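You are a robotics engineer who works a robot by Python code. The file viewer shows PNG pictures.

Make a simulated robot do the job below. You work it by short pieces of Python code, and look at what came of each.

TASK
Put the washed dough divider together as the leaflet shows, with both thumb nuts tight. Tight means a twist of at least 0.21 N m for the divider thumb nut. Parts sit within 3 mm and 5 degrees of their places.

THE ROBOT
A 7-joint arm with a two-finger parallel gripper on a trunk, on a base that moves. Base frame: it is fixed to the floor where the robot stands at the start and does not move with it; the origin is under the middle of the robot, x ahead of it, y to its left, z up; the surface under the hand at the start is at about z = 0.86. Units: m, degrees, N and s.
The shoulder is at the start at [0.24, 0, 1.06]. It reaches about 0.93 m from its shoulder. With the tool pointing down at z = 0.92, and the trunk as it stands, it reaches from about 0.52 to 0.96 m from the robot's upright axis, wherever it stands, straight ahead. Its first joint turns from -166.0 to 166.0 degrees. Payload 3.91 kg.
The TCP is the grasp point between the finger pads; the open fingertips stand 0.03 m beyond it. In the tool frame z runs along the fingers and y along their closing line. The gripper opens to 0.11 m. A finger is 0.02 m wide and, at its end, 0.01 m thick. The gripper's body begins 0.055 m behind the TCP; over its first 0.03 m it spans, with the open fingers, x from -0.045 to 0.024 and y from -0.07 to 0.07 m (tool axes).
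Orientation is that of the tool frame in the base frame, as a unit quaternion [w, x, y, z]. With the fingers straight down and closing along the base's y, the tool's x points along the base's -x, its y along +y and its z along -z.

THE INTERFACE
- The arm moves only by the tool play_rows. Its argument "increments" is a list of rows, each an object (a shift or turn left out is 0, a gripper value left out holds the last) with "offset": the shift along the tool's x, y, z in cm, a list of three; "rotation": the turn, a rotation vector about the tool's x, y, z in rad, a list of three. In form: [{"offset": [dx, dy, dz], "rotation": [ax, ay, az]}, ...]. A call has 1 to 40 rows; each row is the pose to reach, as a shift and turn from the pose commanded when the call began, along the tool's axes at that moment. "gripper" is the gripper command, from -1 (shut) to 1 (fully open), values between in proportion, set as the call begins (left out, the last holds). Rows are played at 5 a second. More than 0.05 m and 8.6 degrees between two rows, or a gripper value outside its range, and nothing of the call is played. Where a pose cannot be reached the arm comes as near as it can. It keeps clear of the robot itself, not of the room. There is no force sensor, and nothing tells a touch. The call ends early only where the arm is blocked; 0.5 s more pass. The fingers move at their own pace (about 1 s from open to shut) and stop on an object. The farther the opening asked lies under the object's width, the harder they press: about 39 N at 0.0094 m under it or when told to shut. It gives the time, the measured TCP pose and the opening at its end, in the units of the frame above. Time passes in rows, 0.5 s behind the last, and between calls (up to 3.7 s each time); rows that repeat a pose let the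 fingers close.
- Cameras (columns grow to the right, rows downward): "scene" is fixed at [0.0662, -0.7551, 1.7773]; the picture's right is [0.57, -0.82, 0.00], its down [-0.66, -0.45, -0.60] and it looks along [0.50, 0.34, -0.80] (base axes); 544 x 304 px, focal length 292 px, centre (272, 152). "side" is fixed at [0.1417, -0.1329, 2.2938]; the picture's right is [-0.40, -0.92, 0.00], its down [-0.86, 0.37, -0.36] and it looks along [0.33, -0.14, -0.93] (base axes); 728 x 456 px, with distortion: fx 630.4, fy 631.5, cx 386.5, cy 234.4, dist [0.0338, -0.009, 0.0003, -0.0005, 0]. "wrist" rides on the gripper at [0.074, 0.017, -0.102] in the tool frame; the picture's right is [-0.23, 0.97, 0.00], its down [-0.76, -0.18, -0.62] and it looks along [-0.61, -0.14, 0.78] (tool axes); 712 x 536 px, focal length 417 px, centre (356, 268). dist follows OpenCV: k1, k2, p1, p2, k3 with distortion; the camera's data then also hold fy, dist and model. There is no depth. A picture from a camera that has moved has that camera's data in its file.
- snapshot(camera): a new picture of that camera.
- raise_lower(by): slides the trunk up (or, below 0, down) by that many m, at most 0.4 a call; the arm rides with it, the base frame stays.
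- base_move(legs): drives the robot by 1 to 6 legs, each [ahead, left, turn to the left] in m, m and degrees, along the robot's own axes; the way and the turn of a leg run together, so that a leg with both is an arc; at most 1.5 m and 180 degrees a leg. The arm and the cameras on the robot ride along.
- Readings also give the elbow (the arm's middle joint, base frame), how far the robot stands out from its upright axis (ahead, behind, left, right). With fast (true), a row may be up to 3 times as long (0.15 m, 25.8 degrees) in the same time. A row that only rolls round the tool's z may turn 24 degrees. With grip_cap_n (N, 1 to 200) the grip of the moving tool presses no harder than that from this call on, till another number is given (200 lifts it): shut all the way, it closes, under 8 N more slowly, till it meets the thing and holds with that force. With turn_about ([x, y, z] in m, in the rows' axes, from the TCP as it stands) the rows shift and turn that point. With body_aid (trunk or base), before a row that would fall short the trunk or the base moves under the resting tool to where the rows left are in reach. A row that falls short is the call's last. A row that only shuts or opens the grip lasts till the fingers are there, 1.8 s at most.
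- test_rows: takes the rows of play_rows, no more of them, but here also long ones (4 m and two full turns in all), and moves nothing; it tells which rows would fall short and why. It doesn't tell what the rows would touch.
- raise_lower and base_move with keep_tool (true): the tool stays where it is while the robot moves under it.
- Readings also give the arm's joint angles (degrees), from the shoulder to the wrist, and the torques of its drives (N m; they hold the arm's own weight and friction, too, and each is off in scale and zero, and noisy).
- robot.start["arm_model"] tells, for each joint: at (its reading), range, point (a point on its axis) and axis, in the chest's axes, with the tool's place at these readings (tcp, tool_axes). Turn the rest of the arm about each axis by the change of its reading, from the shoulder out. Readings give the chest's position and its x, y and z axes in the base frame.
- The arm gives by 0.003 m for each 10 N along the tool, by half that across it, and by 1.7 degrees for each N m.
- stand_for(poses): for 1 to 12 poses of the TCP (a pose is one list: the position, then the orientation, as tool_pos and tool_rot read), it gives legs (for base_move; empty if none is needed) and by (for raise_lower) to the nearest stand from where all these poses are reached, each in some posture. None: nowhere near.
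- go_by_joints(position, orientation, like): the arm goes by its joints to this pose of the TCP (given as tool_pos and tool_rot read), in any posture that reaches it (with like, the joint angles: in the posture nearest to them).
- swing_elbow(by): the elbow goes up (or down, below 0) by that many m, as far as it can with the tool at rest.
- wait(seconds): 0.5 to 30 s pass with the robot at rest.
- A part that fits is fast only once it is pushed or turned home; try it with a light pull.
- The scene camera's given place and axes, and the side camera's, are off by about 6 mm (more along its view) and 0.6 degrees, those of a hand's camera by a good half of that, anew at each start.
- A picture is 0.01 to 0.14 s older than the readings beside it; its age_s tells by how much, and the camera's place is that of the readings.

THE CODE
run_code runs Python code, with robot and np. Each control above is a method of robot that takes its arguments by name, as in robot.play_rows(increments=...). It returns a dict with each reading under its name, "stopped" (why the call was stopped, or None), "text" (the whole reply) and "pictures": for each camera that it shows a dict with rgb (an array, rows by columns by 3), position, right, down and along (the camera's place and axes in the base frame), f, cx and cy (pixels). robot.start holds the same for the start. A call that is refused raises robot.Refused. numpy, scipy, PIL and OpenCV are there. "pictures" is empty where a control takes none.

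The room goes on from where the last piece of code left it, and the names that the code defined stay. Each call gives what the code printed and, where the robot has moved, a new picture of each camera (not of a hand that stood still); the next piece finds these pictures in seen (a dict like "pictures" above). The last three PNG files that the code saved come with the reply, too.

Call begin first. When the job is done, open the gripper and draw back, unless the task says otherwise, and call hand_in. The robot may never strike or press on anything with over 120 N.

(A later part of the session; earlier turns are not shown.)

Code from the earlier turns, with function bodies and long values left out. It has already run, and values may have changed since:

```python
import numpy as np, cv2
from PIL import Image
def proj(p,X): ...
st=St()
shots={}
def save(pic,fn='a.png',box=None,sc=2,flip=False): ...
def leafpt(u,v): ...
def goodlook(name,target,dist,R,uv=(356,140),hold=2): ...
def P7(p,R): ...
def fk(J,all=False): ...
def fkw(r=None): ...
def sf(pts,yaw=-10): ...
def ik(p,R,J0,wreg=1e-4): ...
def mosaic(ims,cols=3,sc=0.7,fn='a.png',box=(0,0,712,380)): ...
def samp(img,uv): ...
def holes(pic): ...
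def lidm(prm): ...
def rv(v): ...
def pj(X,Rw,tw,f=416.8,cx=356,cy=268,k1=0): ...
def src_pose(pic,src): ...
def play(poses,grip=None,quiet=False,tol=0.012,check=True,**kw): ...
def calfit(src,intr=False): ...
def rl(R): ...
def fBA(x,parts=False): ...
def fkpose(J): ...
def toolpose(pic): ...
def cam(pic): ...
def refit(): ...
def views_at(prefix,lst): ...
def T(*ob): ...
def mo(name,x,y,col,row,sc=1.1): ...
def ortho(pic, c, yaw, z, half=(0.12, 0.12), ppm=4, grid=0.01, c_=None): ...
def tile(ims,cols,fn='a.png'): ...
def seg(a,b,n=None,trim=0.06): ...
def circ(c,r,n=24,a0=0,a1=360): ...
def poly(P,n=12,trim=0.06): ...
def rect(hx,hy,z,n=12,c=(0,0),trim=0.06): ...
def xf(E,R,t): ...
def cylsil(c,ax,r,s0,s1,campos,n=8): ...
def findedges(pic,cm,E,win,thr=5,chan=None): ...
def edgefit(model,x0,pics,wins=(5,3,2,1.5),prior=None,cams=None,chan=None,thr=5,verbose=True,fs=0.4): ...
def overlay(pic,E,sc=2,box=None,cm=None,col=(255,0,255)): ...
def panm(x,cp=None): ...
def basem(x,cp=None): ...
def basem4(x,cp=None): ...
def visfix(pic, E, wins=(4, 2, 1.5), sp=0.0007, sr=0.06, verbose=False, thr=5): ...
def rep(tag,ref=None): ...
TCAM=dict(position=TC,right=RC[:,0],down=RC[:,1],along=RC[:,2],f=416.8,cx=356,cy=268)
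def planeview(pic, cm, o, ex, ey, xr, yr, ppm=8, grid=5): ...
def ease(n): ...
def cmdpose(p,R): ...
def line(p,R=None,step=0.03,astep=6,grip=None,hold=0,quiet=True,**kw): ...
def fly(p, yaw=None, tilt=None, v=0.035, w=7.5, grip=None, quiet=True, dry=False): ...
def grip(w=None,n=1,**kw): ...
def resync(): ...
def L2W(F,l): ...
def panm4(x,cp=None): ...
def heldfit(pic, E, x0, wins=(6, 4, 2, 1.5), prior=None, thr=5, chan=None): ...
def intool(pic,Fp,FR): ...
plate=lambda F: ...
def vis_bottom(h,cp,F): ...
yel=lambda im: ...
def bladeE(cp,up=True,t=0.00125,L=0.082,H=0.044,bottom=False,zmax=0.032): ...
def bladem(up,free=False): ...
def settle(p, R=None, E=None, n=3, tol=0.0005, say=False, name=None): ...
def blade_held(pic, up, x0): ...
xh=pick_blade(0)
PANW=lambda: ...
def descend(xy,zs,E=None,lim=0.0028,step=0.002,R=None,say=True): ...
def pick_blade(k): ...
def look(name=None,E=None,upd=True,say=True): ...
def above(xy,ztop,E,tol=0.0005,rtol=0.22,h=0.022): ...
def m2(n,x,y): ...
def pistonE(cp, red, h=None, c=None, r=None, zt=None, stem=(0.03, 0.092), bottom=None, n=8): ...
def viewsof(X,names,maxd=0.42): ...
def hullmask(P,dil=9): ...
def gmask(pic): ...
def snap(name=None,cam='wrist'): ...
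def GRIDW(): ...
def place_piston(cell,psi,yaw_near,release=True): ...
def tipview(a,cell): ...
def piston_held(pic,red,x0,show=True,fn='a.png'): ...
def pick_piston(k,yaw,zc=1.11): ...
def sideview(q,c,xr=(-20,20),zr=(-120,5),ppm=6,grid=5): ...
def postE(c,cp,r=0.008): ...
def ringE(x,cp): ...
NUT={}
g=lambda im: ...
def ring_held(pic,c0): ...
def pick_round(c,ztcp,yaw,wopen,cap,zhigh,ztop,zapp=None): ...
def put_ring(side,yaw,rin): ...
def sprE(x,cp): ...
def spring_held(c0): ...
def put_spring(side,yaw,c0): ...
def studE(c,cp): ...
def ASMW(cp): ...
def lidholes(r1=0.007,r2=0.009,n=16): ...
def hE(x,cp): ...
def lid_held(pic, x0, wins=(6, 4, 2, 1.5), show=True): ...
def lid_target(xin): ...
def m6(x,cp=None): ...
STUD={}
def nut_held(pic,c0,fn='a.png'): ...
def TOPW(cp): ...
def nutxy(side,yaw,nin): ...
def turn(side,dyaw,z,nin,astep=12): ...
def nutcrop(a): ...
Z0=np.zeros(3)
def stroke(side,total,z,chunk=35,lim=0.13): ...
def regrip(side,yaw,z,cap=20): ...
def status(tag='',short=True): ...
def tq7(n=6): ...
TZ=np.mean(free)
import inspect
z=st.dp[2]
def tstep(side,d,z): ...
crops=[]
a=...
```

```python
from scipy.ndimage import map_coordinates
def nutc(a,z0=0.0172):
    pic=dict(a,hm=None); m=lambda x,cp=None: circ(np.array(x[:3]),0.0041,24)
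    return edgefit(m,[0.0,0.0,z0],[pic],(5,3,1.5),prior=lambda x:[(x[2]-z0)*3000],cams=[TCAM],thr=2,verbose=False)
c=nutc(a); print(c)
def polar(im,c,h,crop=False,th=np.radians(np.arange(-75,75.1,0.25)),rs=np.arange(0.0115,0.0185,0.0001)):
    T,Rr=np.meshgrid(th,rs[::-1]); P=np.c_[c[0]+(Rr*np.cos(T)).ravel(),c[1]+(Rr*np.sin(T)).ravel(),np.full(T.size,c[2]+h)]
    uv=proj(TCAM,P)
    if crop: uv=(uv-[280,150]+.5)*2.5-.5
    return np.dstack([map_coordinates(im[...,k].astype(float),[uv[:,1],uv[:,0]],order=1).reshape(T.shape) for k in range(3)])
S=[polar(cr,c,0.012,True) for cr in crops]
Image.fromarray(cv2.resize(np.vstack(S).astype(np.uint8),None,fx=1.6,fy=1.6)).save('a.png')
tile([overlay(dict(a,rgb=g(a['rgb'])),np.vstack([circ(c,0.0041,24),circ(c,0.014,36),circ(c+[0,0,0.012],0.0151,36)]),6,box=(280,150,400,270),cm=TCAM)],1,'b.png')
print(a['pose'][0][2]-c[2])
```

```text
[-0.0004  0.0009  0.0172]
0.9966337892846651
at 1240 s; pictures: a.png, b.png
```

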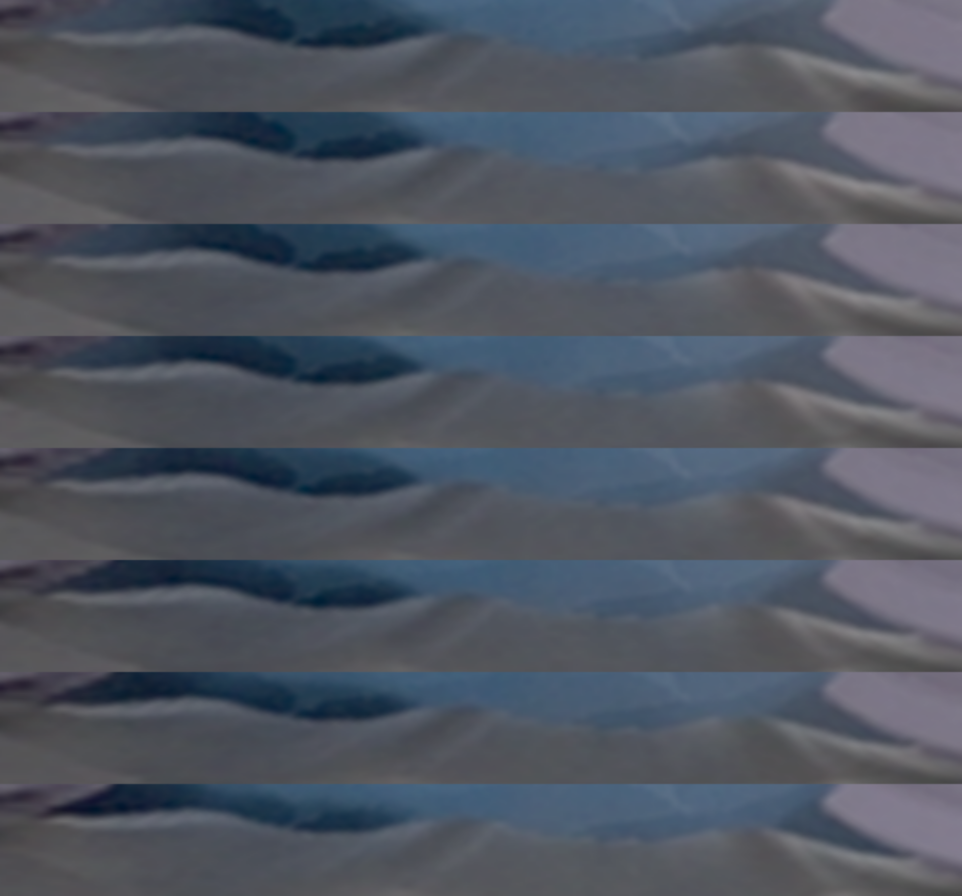

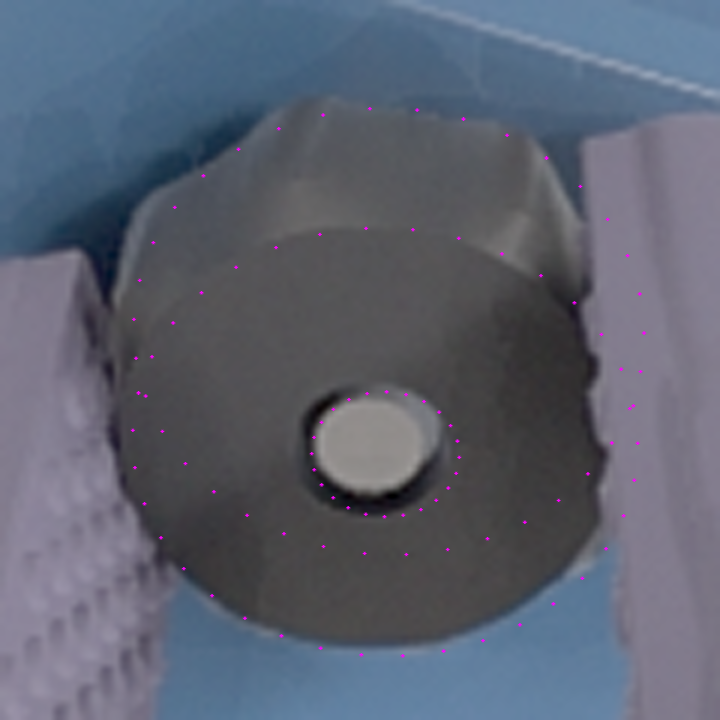

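```python
def strip(a,c=None): return polar(g(a['rgb']),np.array([-0.0004,0.0003,0.0172]) if c is None else c,0.012).astype(np.uint8)
def tight(side,n,d,z,lim=0.42):
    S=[]
    for i in range(n):
        t0,a=tstep(side,d,z); S.append(strip(a))
        if t0-TZ>lim: print('LIMIT'); break
    Image.fromarray(cv2.resize(np.vstack(S),None,fx=1.2,fy=1.0)).save('a.png'); return a
z=st.dp[2]-0.0002
a=tight('R',12,5,z)
print(tq7(4))
```

```text
imm 0.32 J7 46.7 yaw 104 z 1.0134 off [-0.4 -0.8  0.8] lag 0.40 w 0.0276 tq567 [0.79, -0.24, 0.32]
imm 0.31 J7 51.6 yaw 99 z 1.0135 off [-0.5 -0.4  0.9] lag 0.33 w 0.0276 tq567 [0.2, 0.07, 0.31]
imm 0.36 J7 56.7 yaw 94 z 1.0130 off [-0.3  0.1  0.4] lag 0.54 w 0.0276 tq567 [0.18, 0.02, 0.36]
imm 0.36 J7 61.7 yaw 89 z 1.0131 off [-0.6 -0.3  0.4] lag 0.33 w 0.0276 tq567 [0.22, 0.06, 0.36]
imm 0.39 J7 66.5 yaw 84 z 1.0134 off [-0.5 -0.1  0.8] lag 0.49 w 0.0276 tq567 [0.2, 0.45, 0.39]
imm 0.39 J7 71.4 yaw 79 z 1.0132 off [-0.6  0.2  0.6] lag 0.40 w 0.0276 tq567 [0.78, -0.36, 0.39]
imm 0.43 J7 76.3 yaw 74 z 1.0128 off [-0.4 -0.6  0.2] lag 0.41 w 0.0276 tq567 [0.77, -0.29, 0.43]
imm 0.43 J7 81.9 yaw 69 z 1.0129 off [-0.5 -0.2  0.3] lag 0.42 w 0.0276 tq567 [0.63, -0.15, 0.43]
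imm 0.40 J7 86.7 yaw 64 z 1.0126 off [-0.4  0.3 -0.1] lag 0.52 w 0.0276 tq567 [0.78, -0.18, 0.4]
imm 0.39 J7 91.4 yaw 59 z 1.0131 off [-1.   0.1  0.5] lag 0.64 w 0.0276 tq567 [0.29, -0.03, 0.39]
imm 0.40 J7 96.4 yaw 54 z 1.0134 off [-0.7 -0.   0.8] lag 0.60 w 0.0276 tq567 [0.74, -0.37, 0.4]
imm 0.49 J7 101.2 yaw 49 z 1.0132 off [-0.9 -0.4  0.5] lag 0.61 w 0.0276 tq567 [0.52, -0.71, 0.49]
(np.float64(0.2675), np.float64(0.03208874413248359))
at 1249 s; pictures: scene, wrist, side, a.png
```

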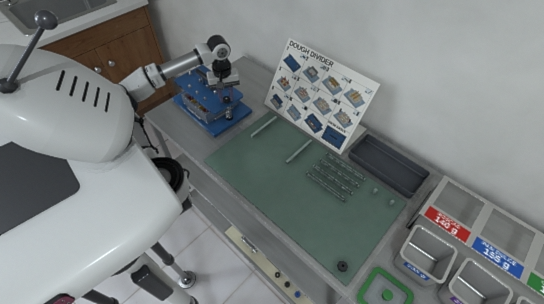

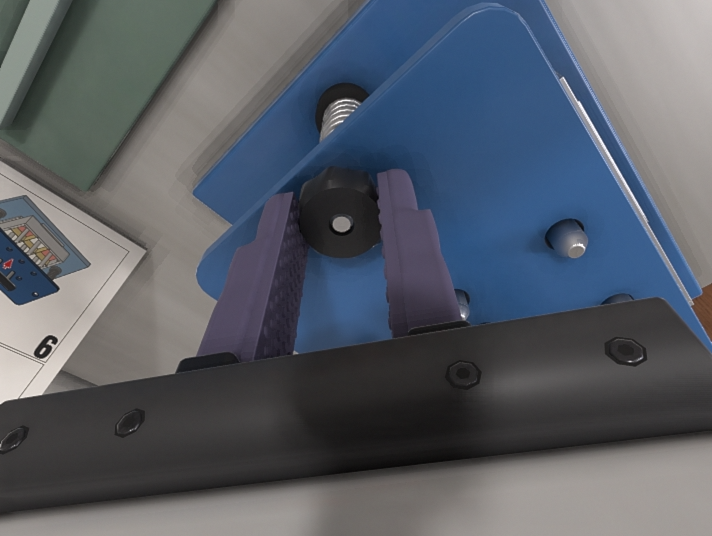

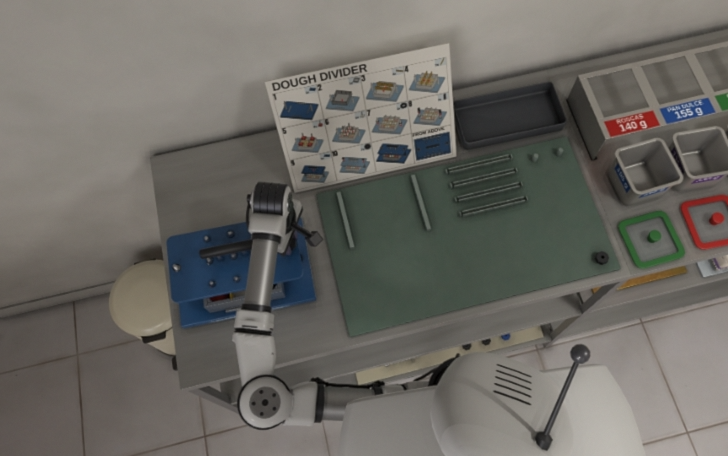

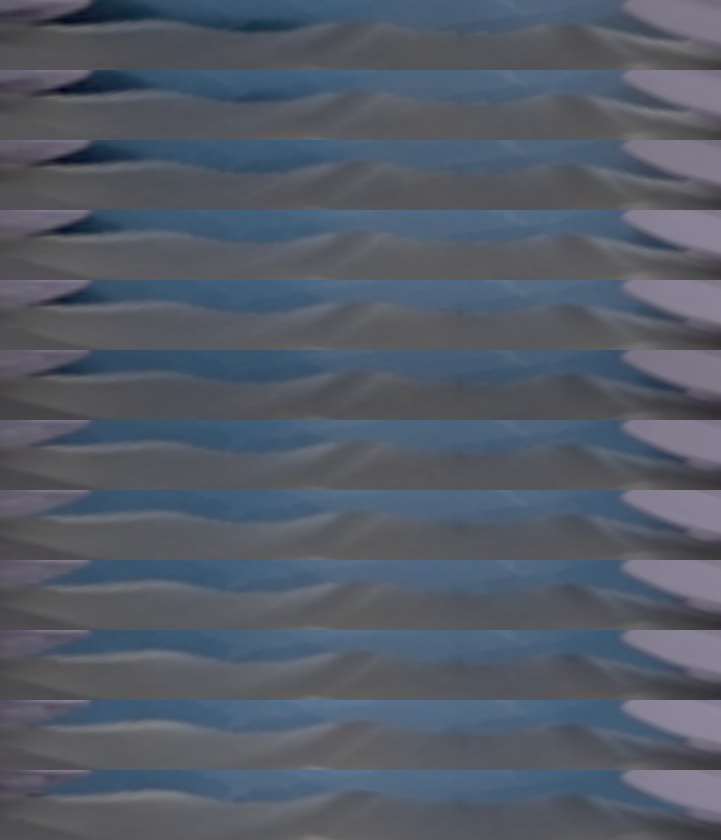

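```python
grip(0.044,n=4); st.heldmask=None; st.freeze=False
line([*STUD['R'][:2],1.03],step=0.005); look(say=True)
fly([*STUD['R'][:2],1.10],v=0.03); a=look('nR')
print(NUT)
print(fly([0.60,-0.33,1.09],60,dry=True))
```

```text
look None pos [ 0.6769 -0.123   1.031 ] off(mm) [ 0.89 -0.42  0.97] rot [ 0.23 -0.02  0.14] bias [-0.4 -0.2 -1.9] w 0.0438 J7 102.2 tq [0.24, 15.39, -8.02, -2.05, -0.04, 0.08, 0.13]
look nR pos [ 0.6759 -0.1204  1.1013] off(mm) [-0.14  2.15  1.3 ] rot [ 0.07  0.21 -0.21] bias [-0.3  0.2 -1.6] w 0.0438 J7 104.7 tq [0.13, 15.33, -7.58, -2.42, -0.02, 0.04, 0.06]
{'a': (array([ 0.492 , -0.2761,  0.8876]), [[0.3, -1.1], [0.6, 0.0], [0.6, 0.5], [0.3, -0.9], [-0.1, 0.6]]), 'b': (array([ 0.3915, -0.7863,  0.8889]), [[0.5, 0.4], [-0.0, 0.1], [-0.4, -0.2], [-0.4, -0.7]])}
every row is in reach
at 1253 s; pictures: scene, wrist, side
```

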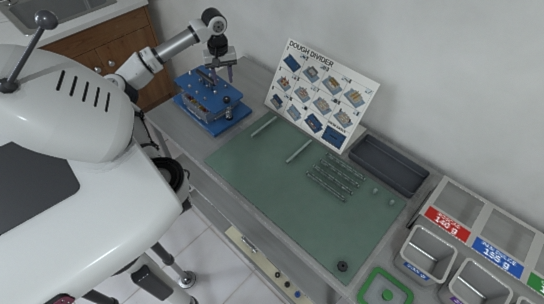

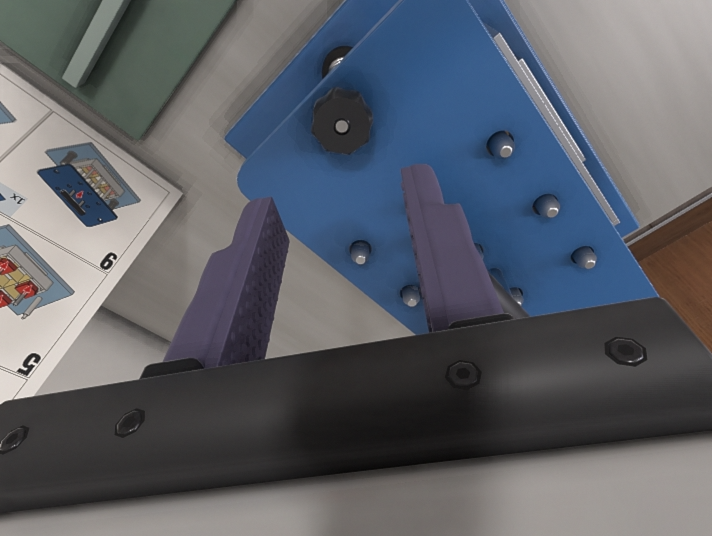

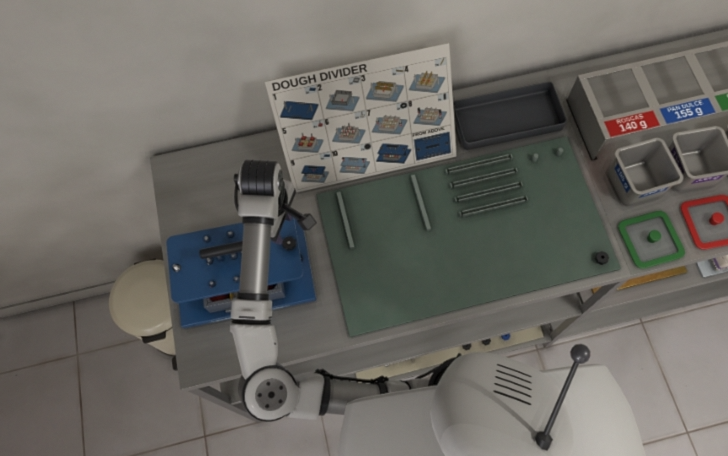

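```python
fly([0.60,-0.33,1.09],63); fly([0.48,-0.65,1.05],63)
c=NUT['b'][0]
print(fly([c[0],c[1],0.995],63,dry=True))
fly([c[0],c[1],0.995],63); a=look('nb0')
tile([overlay(dict(a,rgb=g(a['rgb'])),np.vstack([circ(np.array([c[0],c[1],0.888]),0.0041,24),circ(np.array([c[0],c[1],0.888]),0.014,36)]),6,box='auto')],1,'a.png')
```

```text
every row is in reach
look nb0 pos [ 0.3894 -0.785   0.9954] off(mm) [-2.08  1.26  0.37] rot [-0.13 -0.15  0.04] bias [-2.4  1.4 -1.2] w 0.0438 J7 -0.2 tq [-0.34, 14.62, -8.4, -2.94, 0.07, -0.03, 0.16]
at 1261 s; pictures: scene, wrist, side, a.png
```

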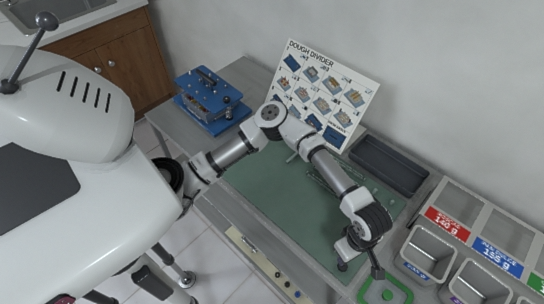

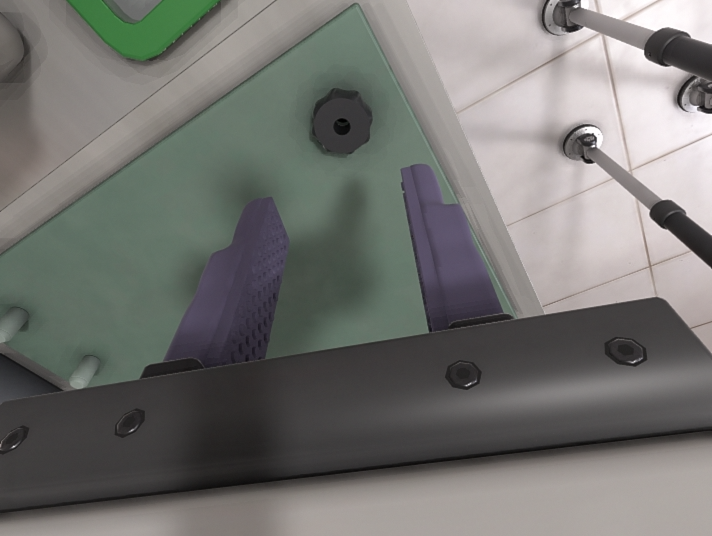

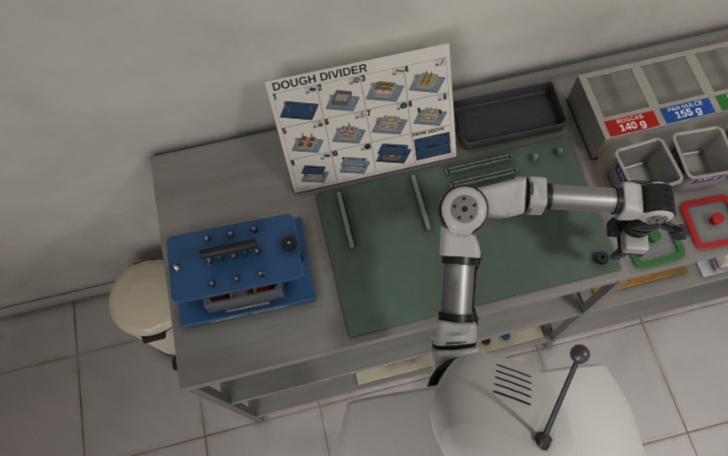

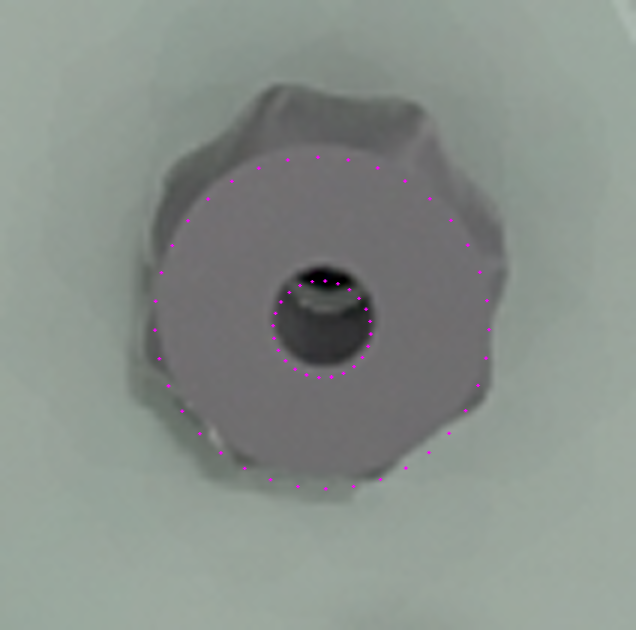

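```python
pics=[a]
for zz in (0.96,0.935):
    line([c[0],c[1],zz],step=0.012); pics.append(look())
m=lambda x,cp=None: circ(np.array(x[:3]),x[3],24)
for p in pics:
    x=edgefit(m,[c[0],c[1],0.888,0.0041],[dict(p,hm=None)],(5,3,1.5),prior=lambda x:[(x[2]-0.888)*3000],thr=2)
x=edgefit(m,[c[0],c[1],0.888,0.0041],[dict(p,hm=None) for p in pics],(5,3,1.5),thr=2)
tile([overlay(dict(p,rgb=g(p['rgb'])),np.vstack([m(x),circ(x[:3],0.014,36)]),3,box=(270,60,420,220)) for p in pics],3,'a.png')
```

```text
look None pos [ 0.3919 -0.7881  0.9621] off(mm) [ 0.37 -1.79  2.12] rot [-0.04 -0.09  0.  ] bias [-2.2  0.5 -0.1] w 0.0438 J7 -0.6 tq [0.08, 15.08, -8.2, -2.23, 0.11, -0.07, 0.08]
look None pos [ 0.3926 -0.788   0.9349] off(mm) [ 1.05 -1.77 -0.11] rot [-0.12 -0.15  0.02] bias [-1.9 -0.  -0.2] w 0.0438 J7 -1.2 tq [0.34, 15.28, -8.28, -2.15, 0.05, -0.08, 0.05]
n 25 med 0.04 x [ 0.3907 -0.787   0.888   0.0042]
n 25 med 0.05 x [ 0.3905 -0.787   0.888   0.0042]
n 25 med 0.04 x [ 0.3913 -0.7868  0.888   0.0042]
n 72 med 0.31 x [ 0.3902 -0.7876  0.8901  0.0042]
at 1263 s; pictures: scene, wrist, side, a.png
```

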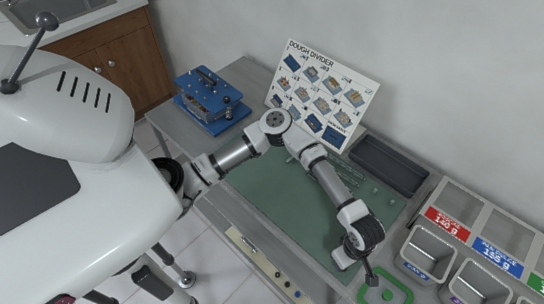

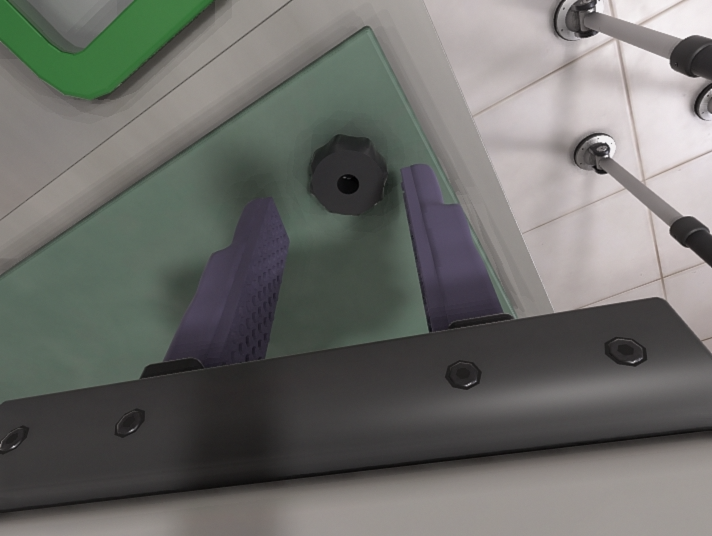

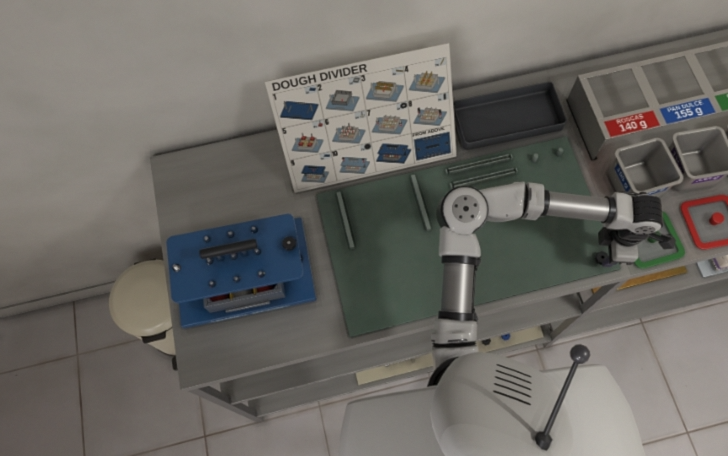

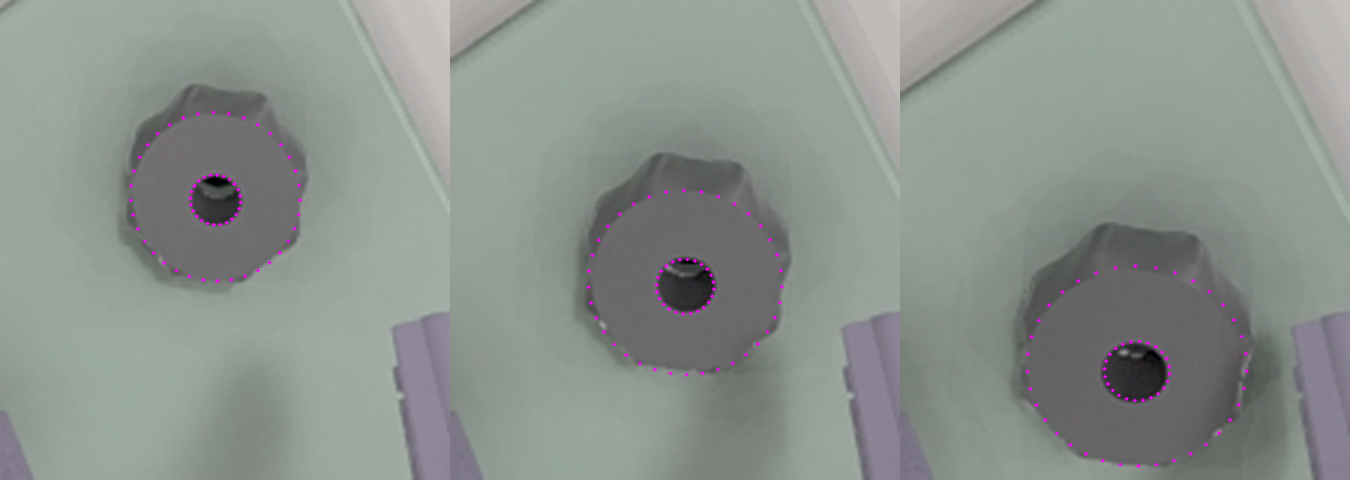

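```python
cb=np.array([0.3910,-0.7870,0.8885])
c0=pick_round(cb,0.9050,63,0.044,20,1.03,0.8885,zapp=0.96)
nin=nut_held(shots['ph'],c0)
tile([nutcrop(shots[k]) for k in ('pg','pc','ph')],3,'b.png')
```

```text
settled [1.59 0.08 0.93] rot [-0.1  -0.13  0.02] tries 3
look pc pos [ 0.3926 -0.7869  0.9059] off(mm) [1.59 0.09 0.93] rot [-0.1  -0.13  0.02] bias [ 0.6 -0.   0.5] w 0.028 J7 -1.9 tq [0.43, 15.52, -8.33, -1.98, 0.01, 0.0, 0.11]
width 0.028
nut hole centre in hand [ 0.81  0.04 17.42  4.26] expected [ 0.79  0.   17.42]
at 1274 s; pictures: scene, wrist, side, a.png, b.png
```

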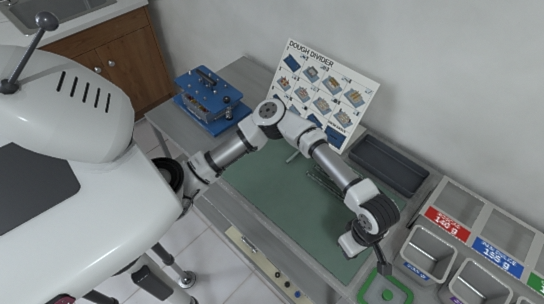

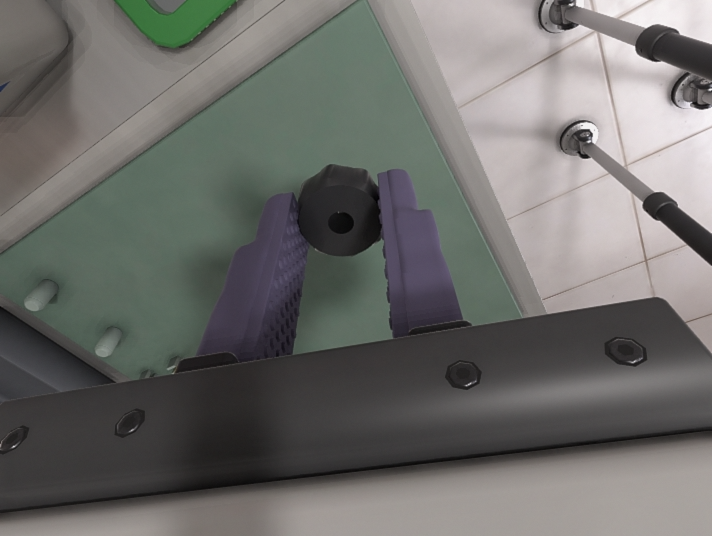

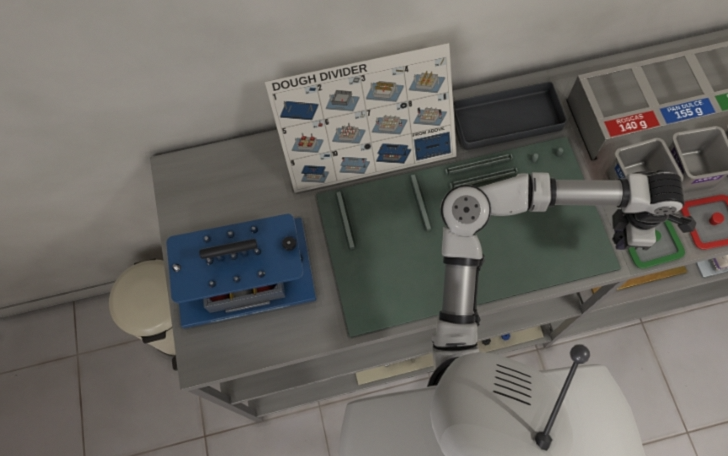

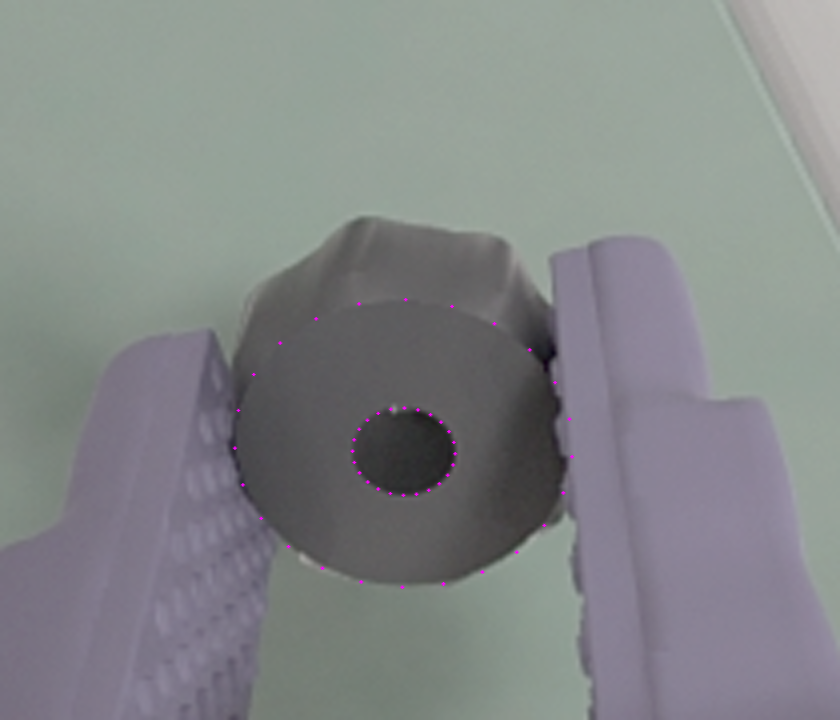

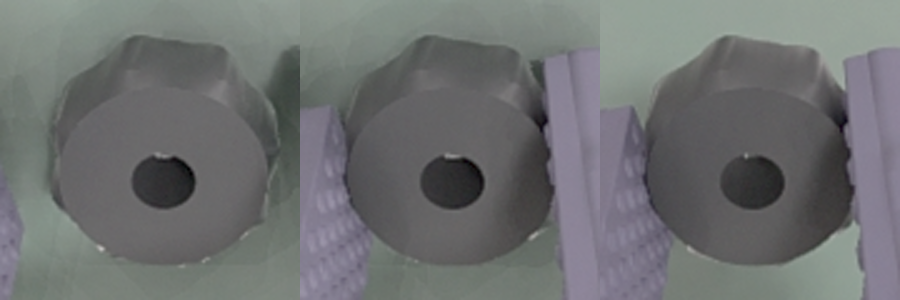

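```python
fly([0.48,-0.65,1.07],80); fly([0.60,-0.33,1.11],170); fly([0.68,0.0,1.12],260)
print(st.r['joint angles'])
print(fly([*nutxy('L',340,nin),1.10],340,dry=True))
fly([*nutxy('L',340,nin),1.10],340); a=look('nL0'); print(st.r['joint angles'])
n2=nut_held(a,nin,'b.png')
```

```text
[-90.0, 112.7, 78.1, 75.2, 70.3, 106.8, -85.6]
every row is in reach
look nL0 pos [0.723  0.1244 1.0981] off(mm) [-2.16  1.74 -1.95] rot [-0.15 -0.08 -0.02] bias [-0.4  0.7 -2.5] w 0.028 J7 -137.6 tq [-0.06, 21.64, -4.45, -1.52, 0.02, -0.03, 0.04]
[-74.5, 111.9, 93.3, 35.4, 74.2, 105.8, -137.6]
nut hole centre in hand [ 0.8   0.04 17.42  4.27] expected [ 0.81  0.04 17.42]
at 1287 s; pictures: scene, wrist, side, b.png
```

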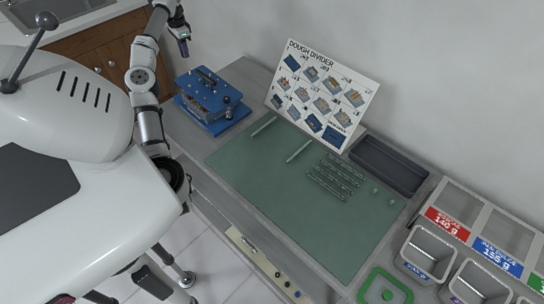

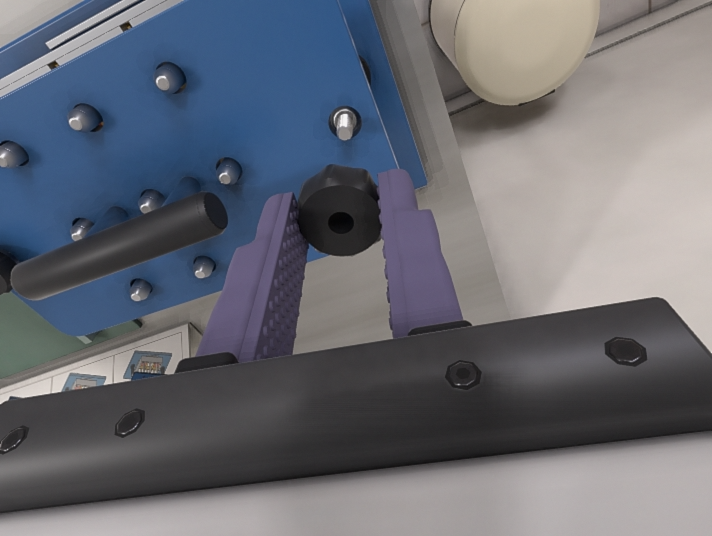

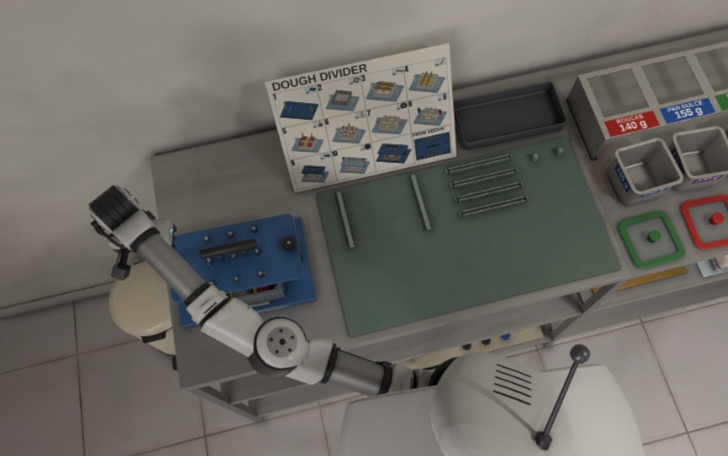

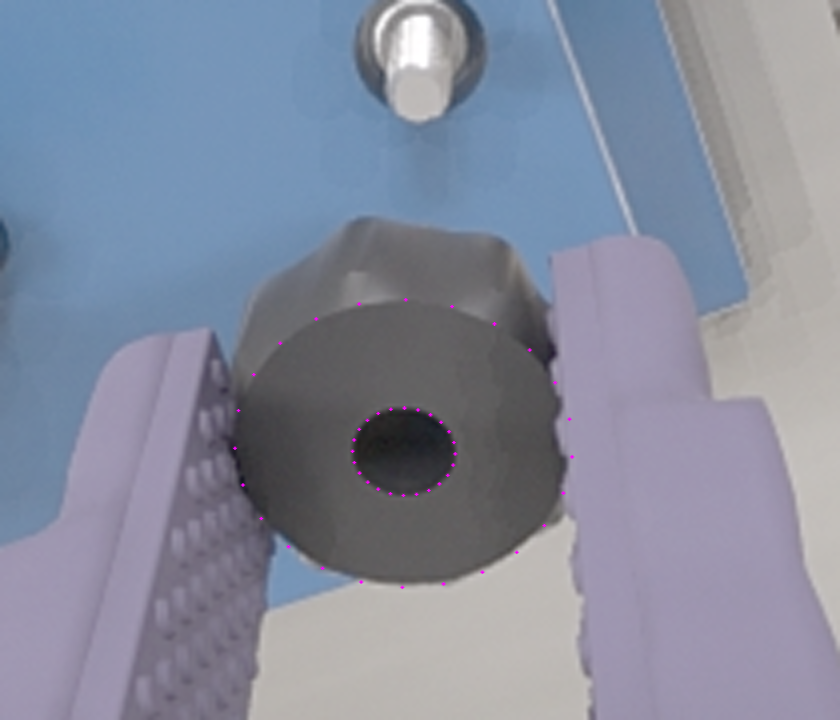

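```python
st.heldmask=hullmask(np.vstack([circ(nin,0.0155,24)[:,:3],circ(nin+[0,0,0.013],0.0165,24)[:,:3],circ(nin+[0,0,0.020],0.011,24)[:,:3]]))
xy=nutxy('L',340,nin); ims=[]
for zz in (1.085,1.068,1.055):
    line([*xy,zz],step=0.01); a=look(E=TOPW); visfix(a,TOPW,verbose=True)
    E=TOPW(cam(a)['position']) if callable(TOPW) else TOPW
    ims.append(overlay(dict(a,rgb=g(a['rgb'])),E,6,box=(305,90,385,200)))
tile(ims,3,'a.png'); tile([overlay(dict(a,rgb=g(a['rgb'])),E,2)],1,'b.png')
```

```text
look None pos [0.7234 0.122  1.0865] off(mm) [-1.76 -0.67  1.52] rot [-0.11 -0.31 -0.11] bias [-1.2  0.3 -1.8] w 0.028 J7 -139.2 tq [-0.01, 21.34, -5.23, -1.53, 0.0, -0.02, 0.08]
visfix n 220 med 0.24 d [-1.68  0.16  0.52  0.15 -3.83 -0.31]
look None pos [0.7245 0.1223 1.0688] off(mm) [-0.71 -0.35  0.79] rot [ 0.42 -0.11 -0.13] bias [-1.5  0.2 -1.5] w 0.028 J7 -140.5 tq [0.04, 21.05, -5.14, -2.18, 0.0, 0.0, 0.15]
visfix n 208 med 0.28 d [-1.47 -0.33  0.7   1.97 -6.67  0.05]
look None pos [0.7251 0.1219 1.0541] off(mm) [-0.04 -0.81 -0.89] rot [-0.31 -0.16  0.38] bias [-1.5  0.  -1.7] w 0.028 J7 -141.6 tq [-0.3, 21.66, -5.24, -1.7, 0.12, -0.03, 0.09]
visfix n 183 med 0.33 d [-1.91  0.09  0.73  1.37 -9.    0.92]
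at 1290 s; pictures: scene, wrist, side, a.png, b.png
```

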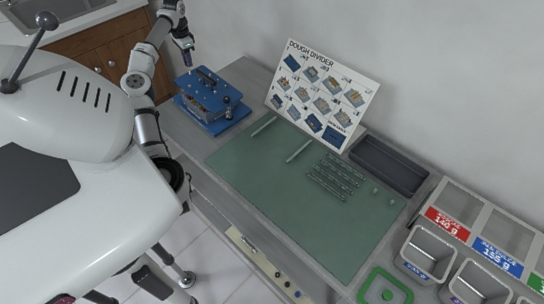

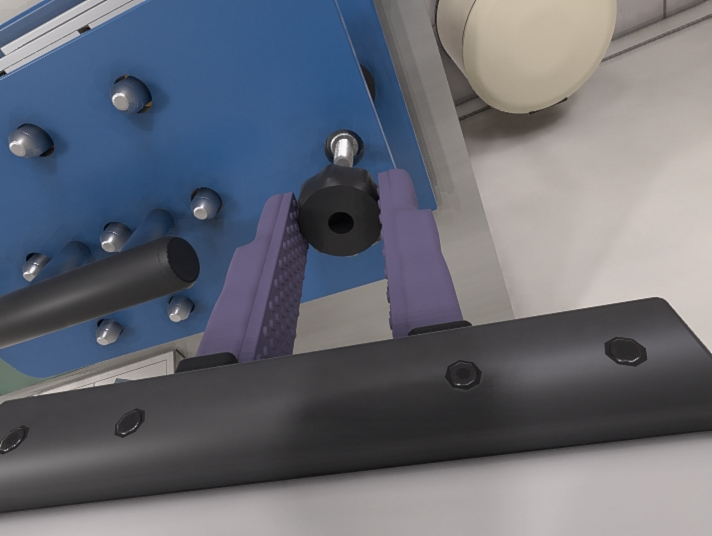

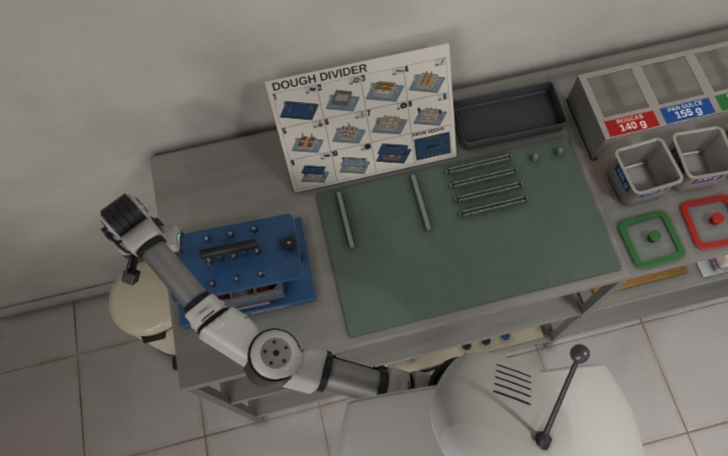

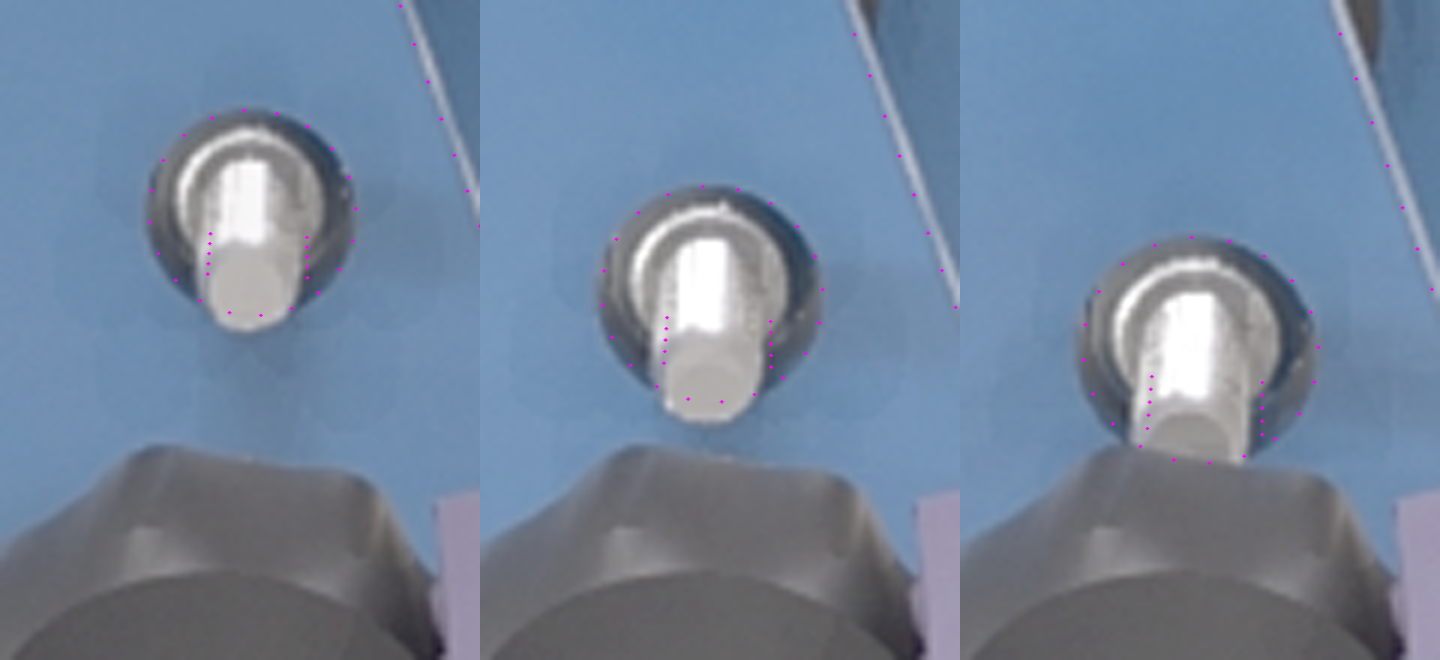

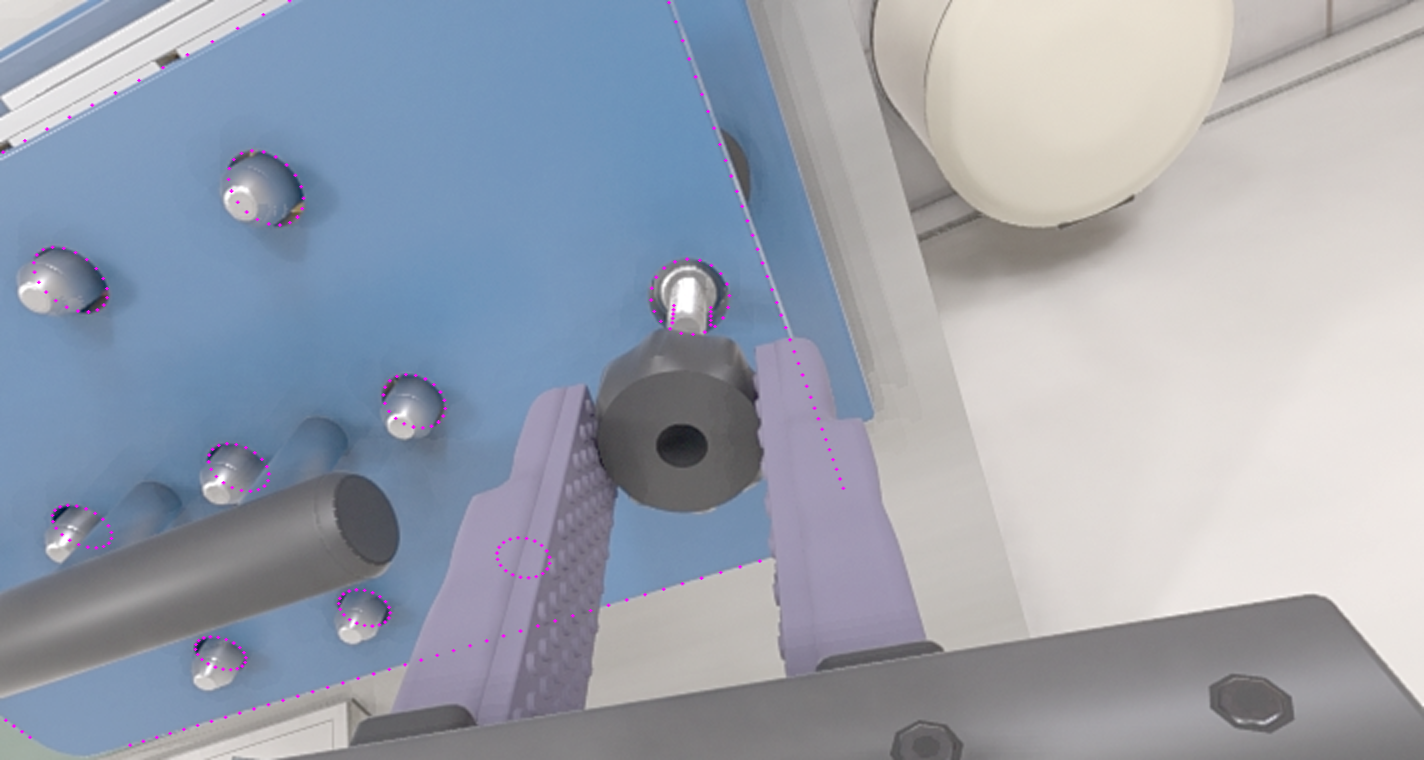

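```python
line([*xy,1.075],step=0.01)
vp=[]
for yw in (340,280,220,160,100):
    fly([*STUD['L'][:2],1.075],yw); vp.append(look(upd=False))
    print(st.r['joint angles'])
tile([cv2.resize(g(p['rgb'][90:190,295:395]),None,fx=3,fy=3,interpolation=cv2.INTER_CUBIC) for p in vp],5,'a.png')
```

```text
look None pos [0.7256 0.1223 1.0738] off(mm) [ 1.15 -0.72 -1.24] rot [ 0.03  0.64 -0.11] bias [-1.5  0.  -1.7] w 0.028 J7 -139.8 tq [0.14, 21.46, -5.1, -1.79, 0.02, 0.02, 0.15]
[-76.0, 110.4, 93.7, 39.6, 74.3, 103.9, -139.8]
look None pos [0.7256 0.1224 1.074 ] off(mm) [ 1.16 -0.56 -0.97] rot [ 0.16  0.42 -0.28] bias [-1.5  0.  -1.7] w 0.028 J7 -80.0 tq [0.17, 21.07, -5.09, -1.72, 0.09, 0.06, 0.11]
[-76.2, 109.5, 91.1, 39.9, 76.7, 104.5, -80.0]
look None pos [0.7254 0.123  1.0735] off(mm) [ 0.99  0.06 -1.48] rot [0.09 0.5  0.02] bias [-1.5  0.  -1.7] w 0.028 J7 -20.3 tq [0.12, 21.08, -5.26, -1.67, 0.03, 0.07, 0.12]
[-76.1, 108.7, 89.1, 39.6, 78.8, 105.3, -20.3]
look None pos [0.7247 0.1235 1.0738] off(mm) [ 0.29  0.48 -1.18] rot [ 0.    0.36 -0.11] bias [-1.5  0.  -1.7] w 0.028 J7 39.8 tq [0.47, 21.25, -4.89, -1.08, -0.03, 0.02, 0.07]
[-76.2, 108.1, 87.2, 39.6, 80.4, 105.9, 39.8]
look None pos [0.7252 0.1231 1.074 ] off(mm) [ 0.76  0.09 -1.04] rot [ 0.33  0.6  -0.15] bias [-1.5  0.  -1.7] w 0.028 J7 99.5 tq [-0.12, 22.16, -5.45, -0.96, 0.04, -0.01, 0.1]
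[-76.2, 107.6, 85.9, 40.0, 82.0, 106.4, 99.5]
at 1302 s; pictures: scene, wrist, side, a.png
```

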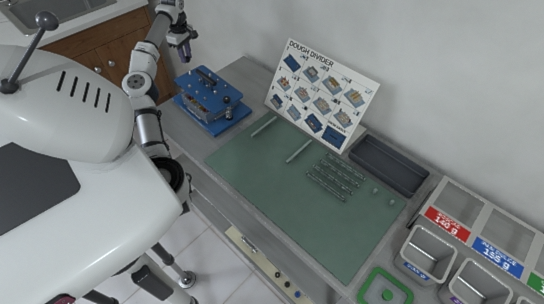

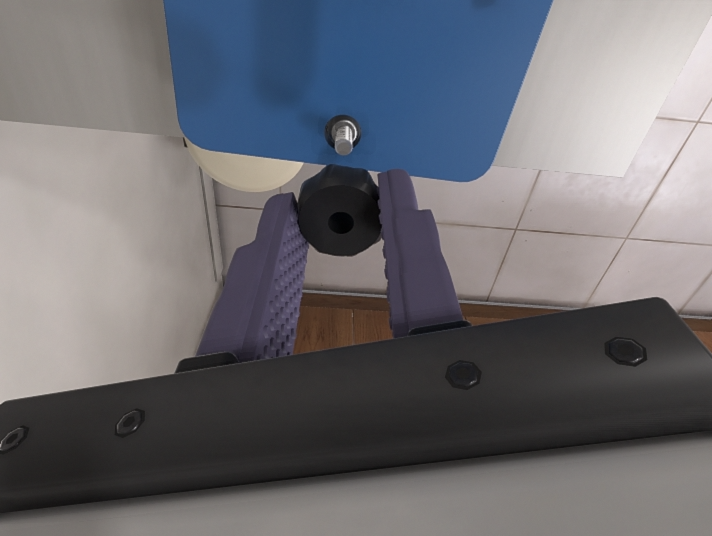

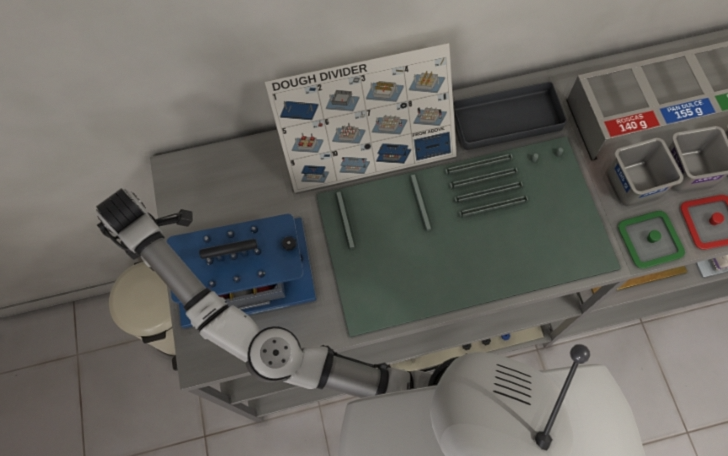

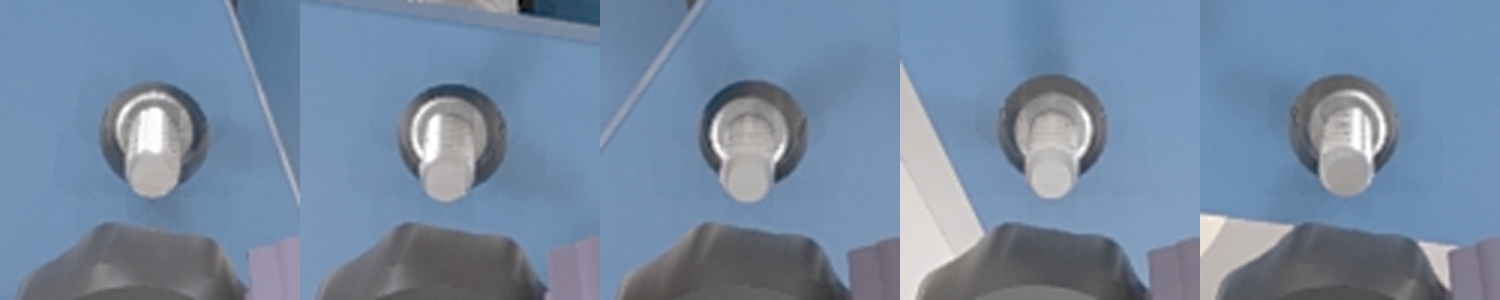

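```python
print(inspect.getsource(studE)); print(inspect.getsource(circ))
def tipE(x,cp):
    C=circ(np.array(x[:3]),x[3],32); d=np.array(x[:2])-cp[:2]; d/=np.linalg.norm(d)
    k=((C[:,:2]-x[:2])@d)/x[3]>0.35
    return C[k]
vq=[dict(p,hm=None) for p in vp]
x0=[*STUD['L'][:2],0.995,0.0035]
xs=edgefit(lambda x,cp: np.vstack([tipE([x[0],x[1],x[2],0.0035],cp)]),x0[:3],vq,(4,2.5,1.5),thr=4)
for p in vq: edgefit(lambda x,cp: tipE([x[0],x[1],xs[2],0.0035],cp),xs[:2],[p],(3,1.5),thr=4)
def holeE(x,cp):
    C=circ(np.array(x[:3]),x[3],32); d=np.array(x[:2])-cp[:2]; d/=np.linalg.norm(d)
    return C[((C[:,:2]-x[:2])@d)/x[3]<0.6]
xh=edgefit(holeE,[*STUD['L'][:2],0.976,0.0088],vq,(4,2.5,1.5),thr=4)
tile([overlay(dict(p,rgb=g(p['rgb'])),np.vstack([circ(xs,0.0035,24),circ(xh[:3],xh[3],24)]),5,box=(315,105,375,165)) for p in vq],5,'a.png'); print(STUD)
```

```text
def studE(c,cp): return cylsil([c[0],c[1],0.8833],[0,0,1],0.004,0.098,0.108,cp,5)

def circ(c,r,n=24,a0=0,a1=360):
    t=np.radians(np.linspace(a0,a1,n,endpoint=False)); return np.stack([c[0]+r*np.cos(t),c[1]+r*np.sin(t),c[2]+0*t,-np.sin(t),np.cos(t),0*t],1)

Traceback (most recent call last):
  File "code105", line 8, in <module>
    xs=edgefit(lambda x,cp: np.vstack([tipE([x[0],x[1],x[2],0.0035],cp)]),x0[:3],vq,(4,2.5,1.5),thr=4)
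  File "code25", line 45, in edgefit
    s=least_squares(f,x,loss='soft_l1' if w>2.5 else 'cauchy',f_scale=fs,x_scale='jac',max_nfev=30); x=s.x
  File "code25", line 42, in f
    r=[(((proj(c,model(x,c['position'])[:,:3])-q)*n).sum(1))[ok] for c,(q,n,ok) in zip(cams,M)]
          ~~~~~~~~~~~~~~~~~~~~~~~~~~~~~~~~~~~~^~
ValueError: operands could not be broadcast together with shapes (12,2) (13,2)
at 1302 s; pictures: none, as the robot has not moved
```

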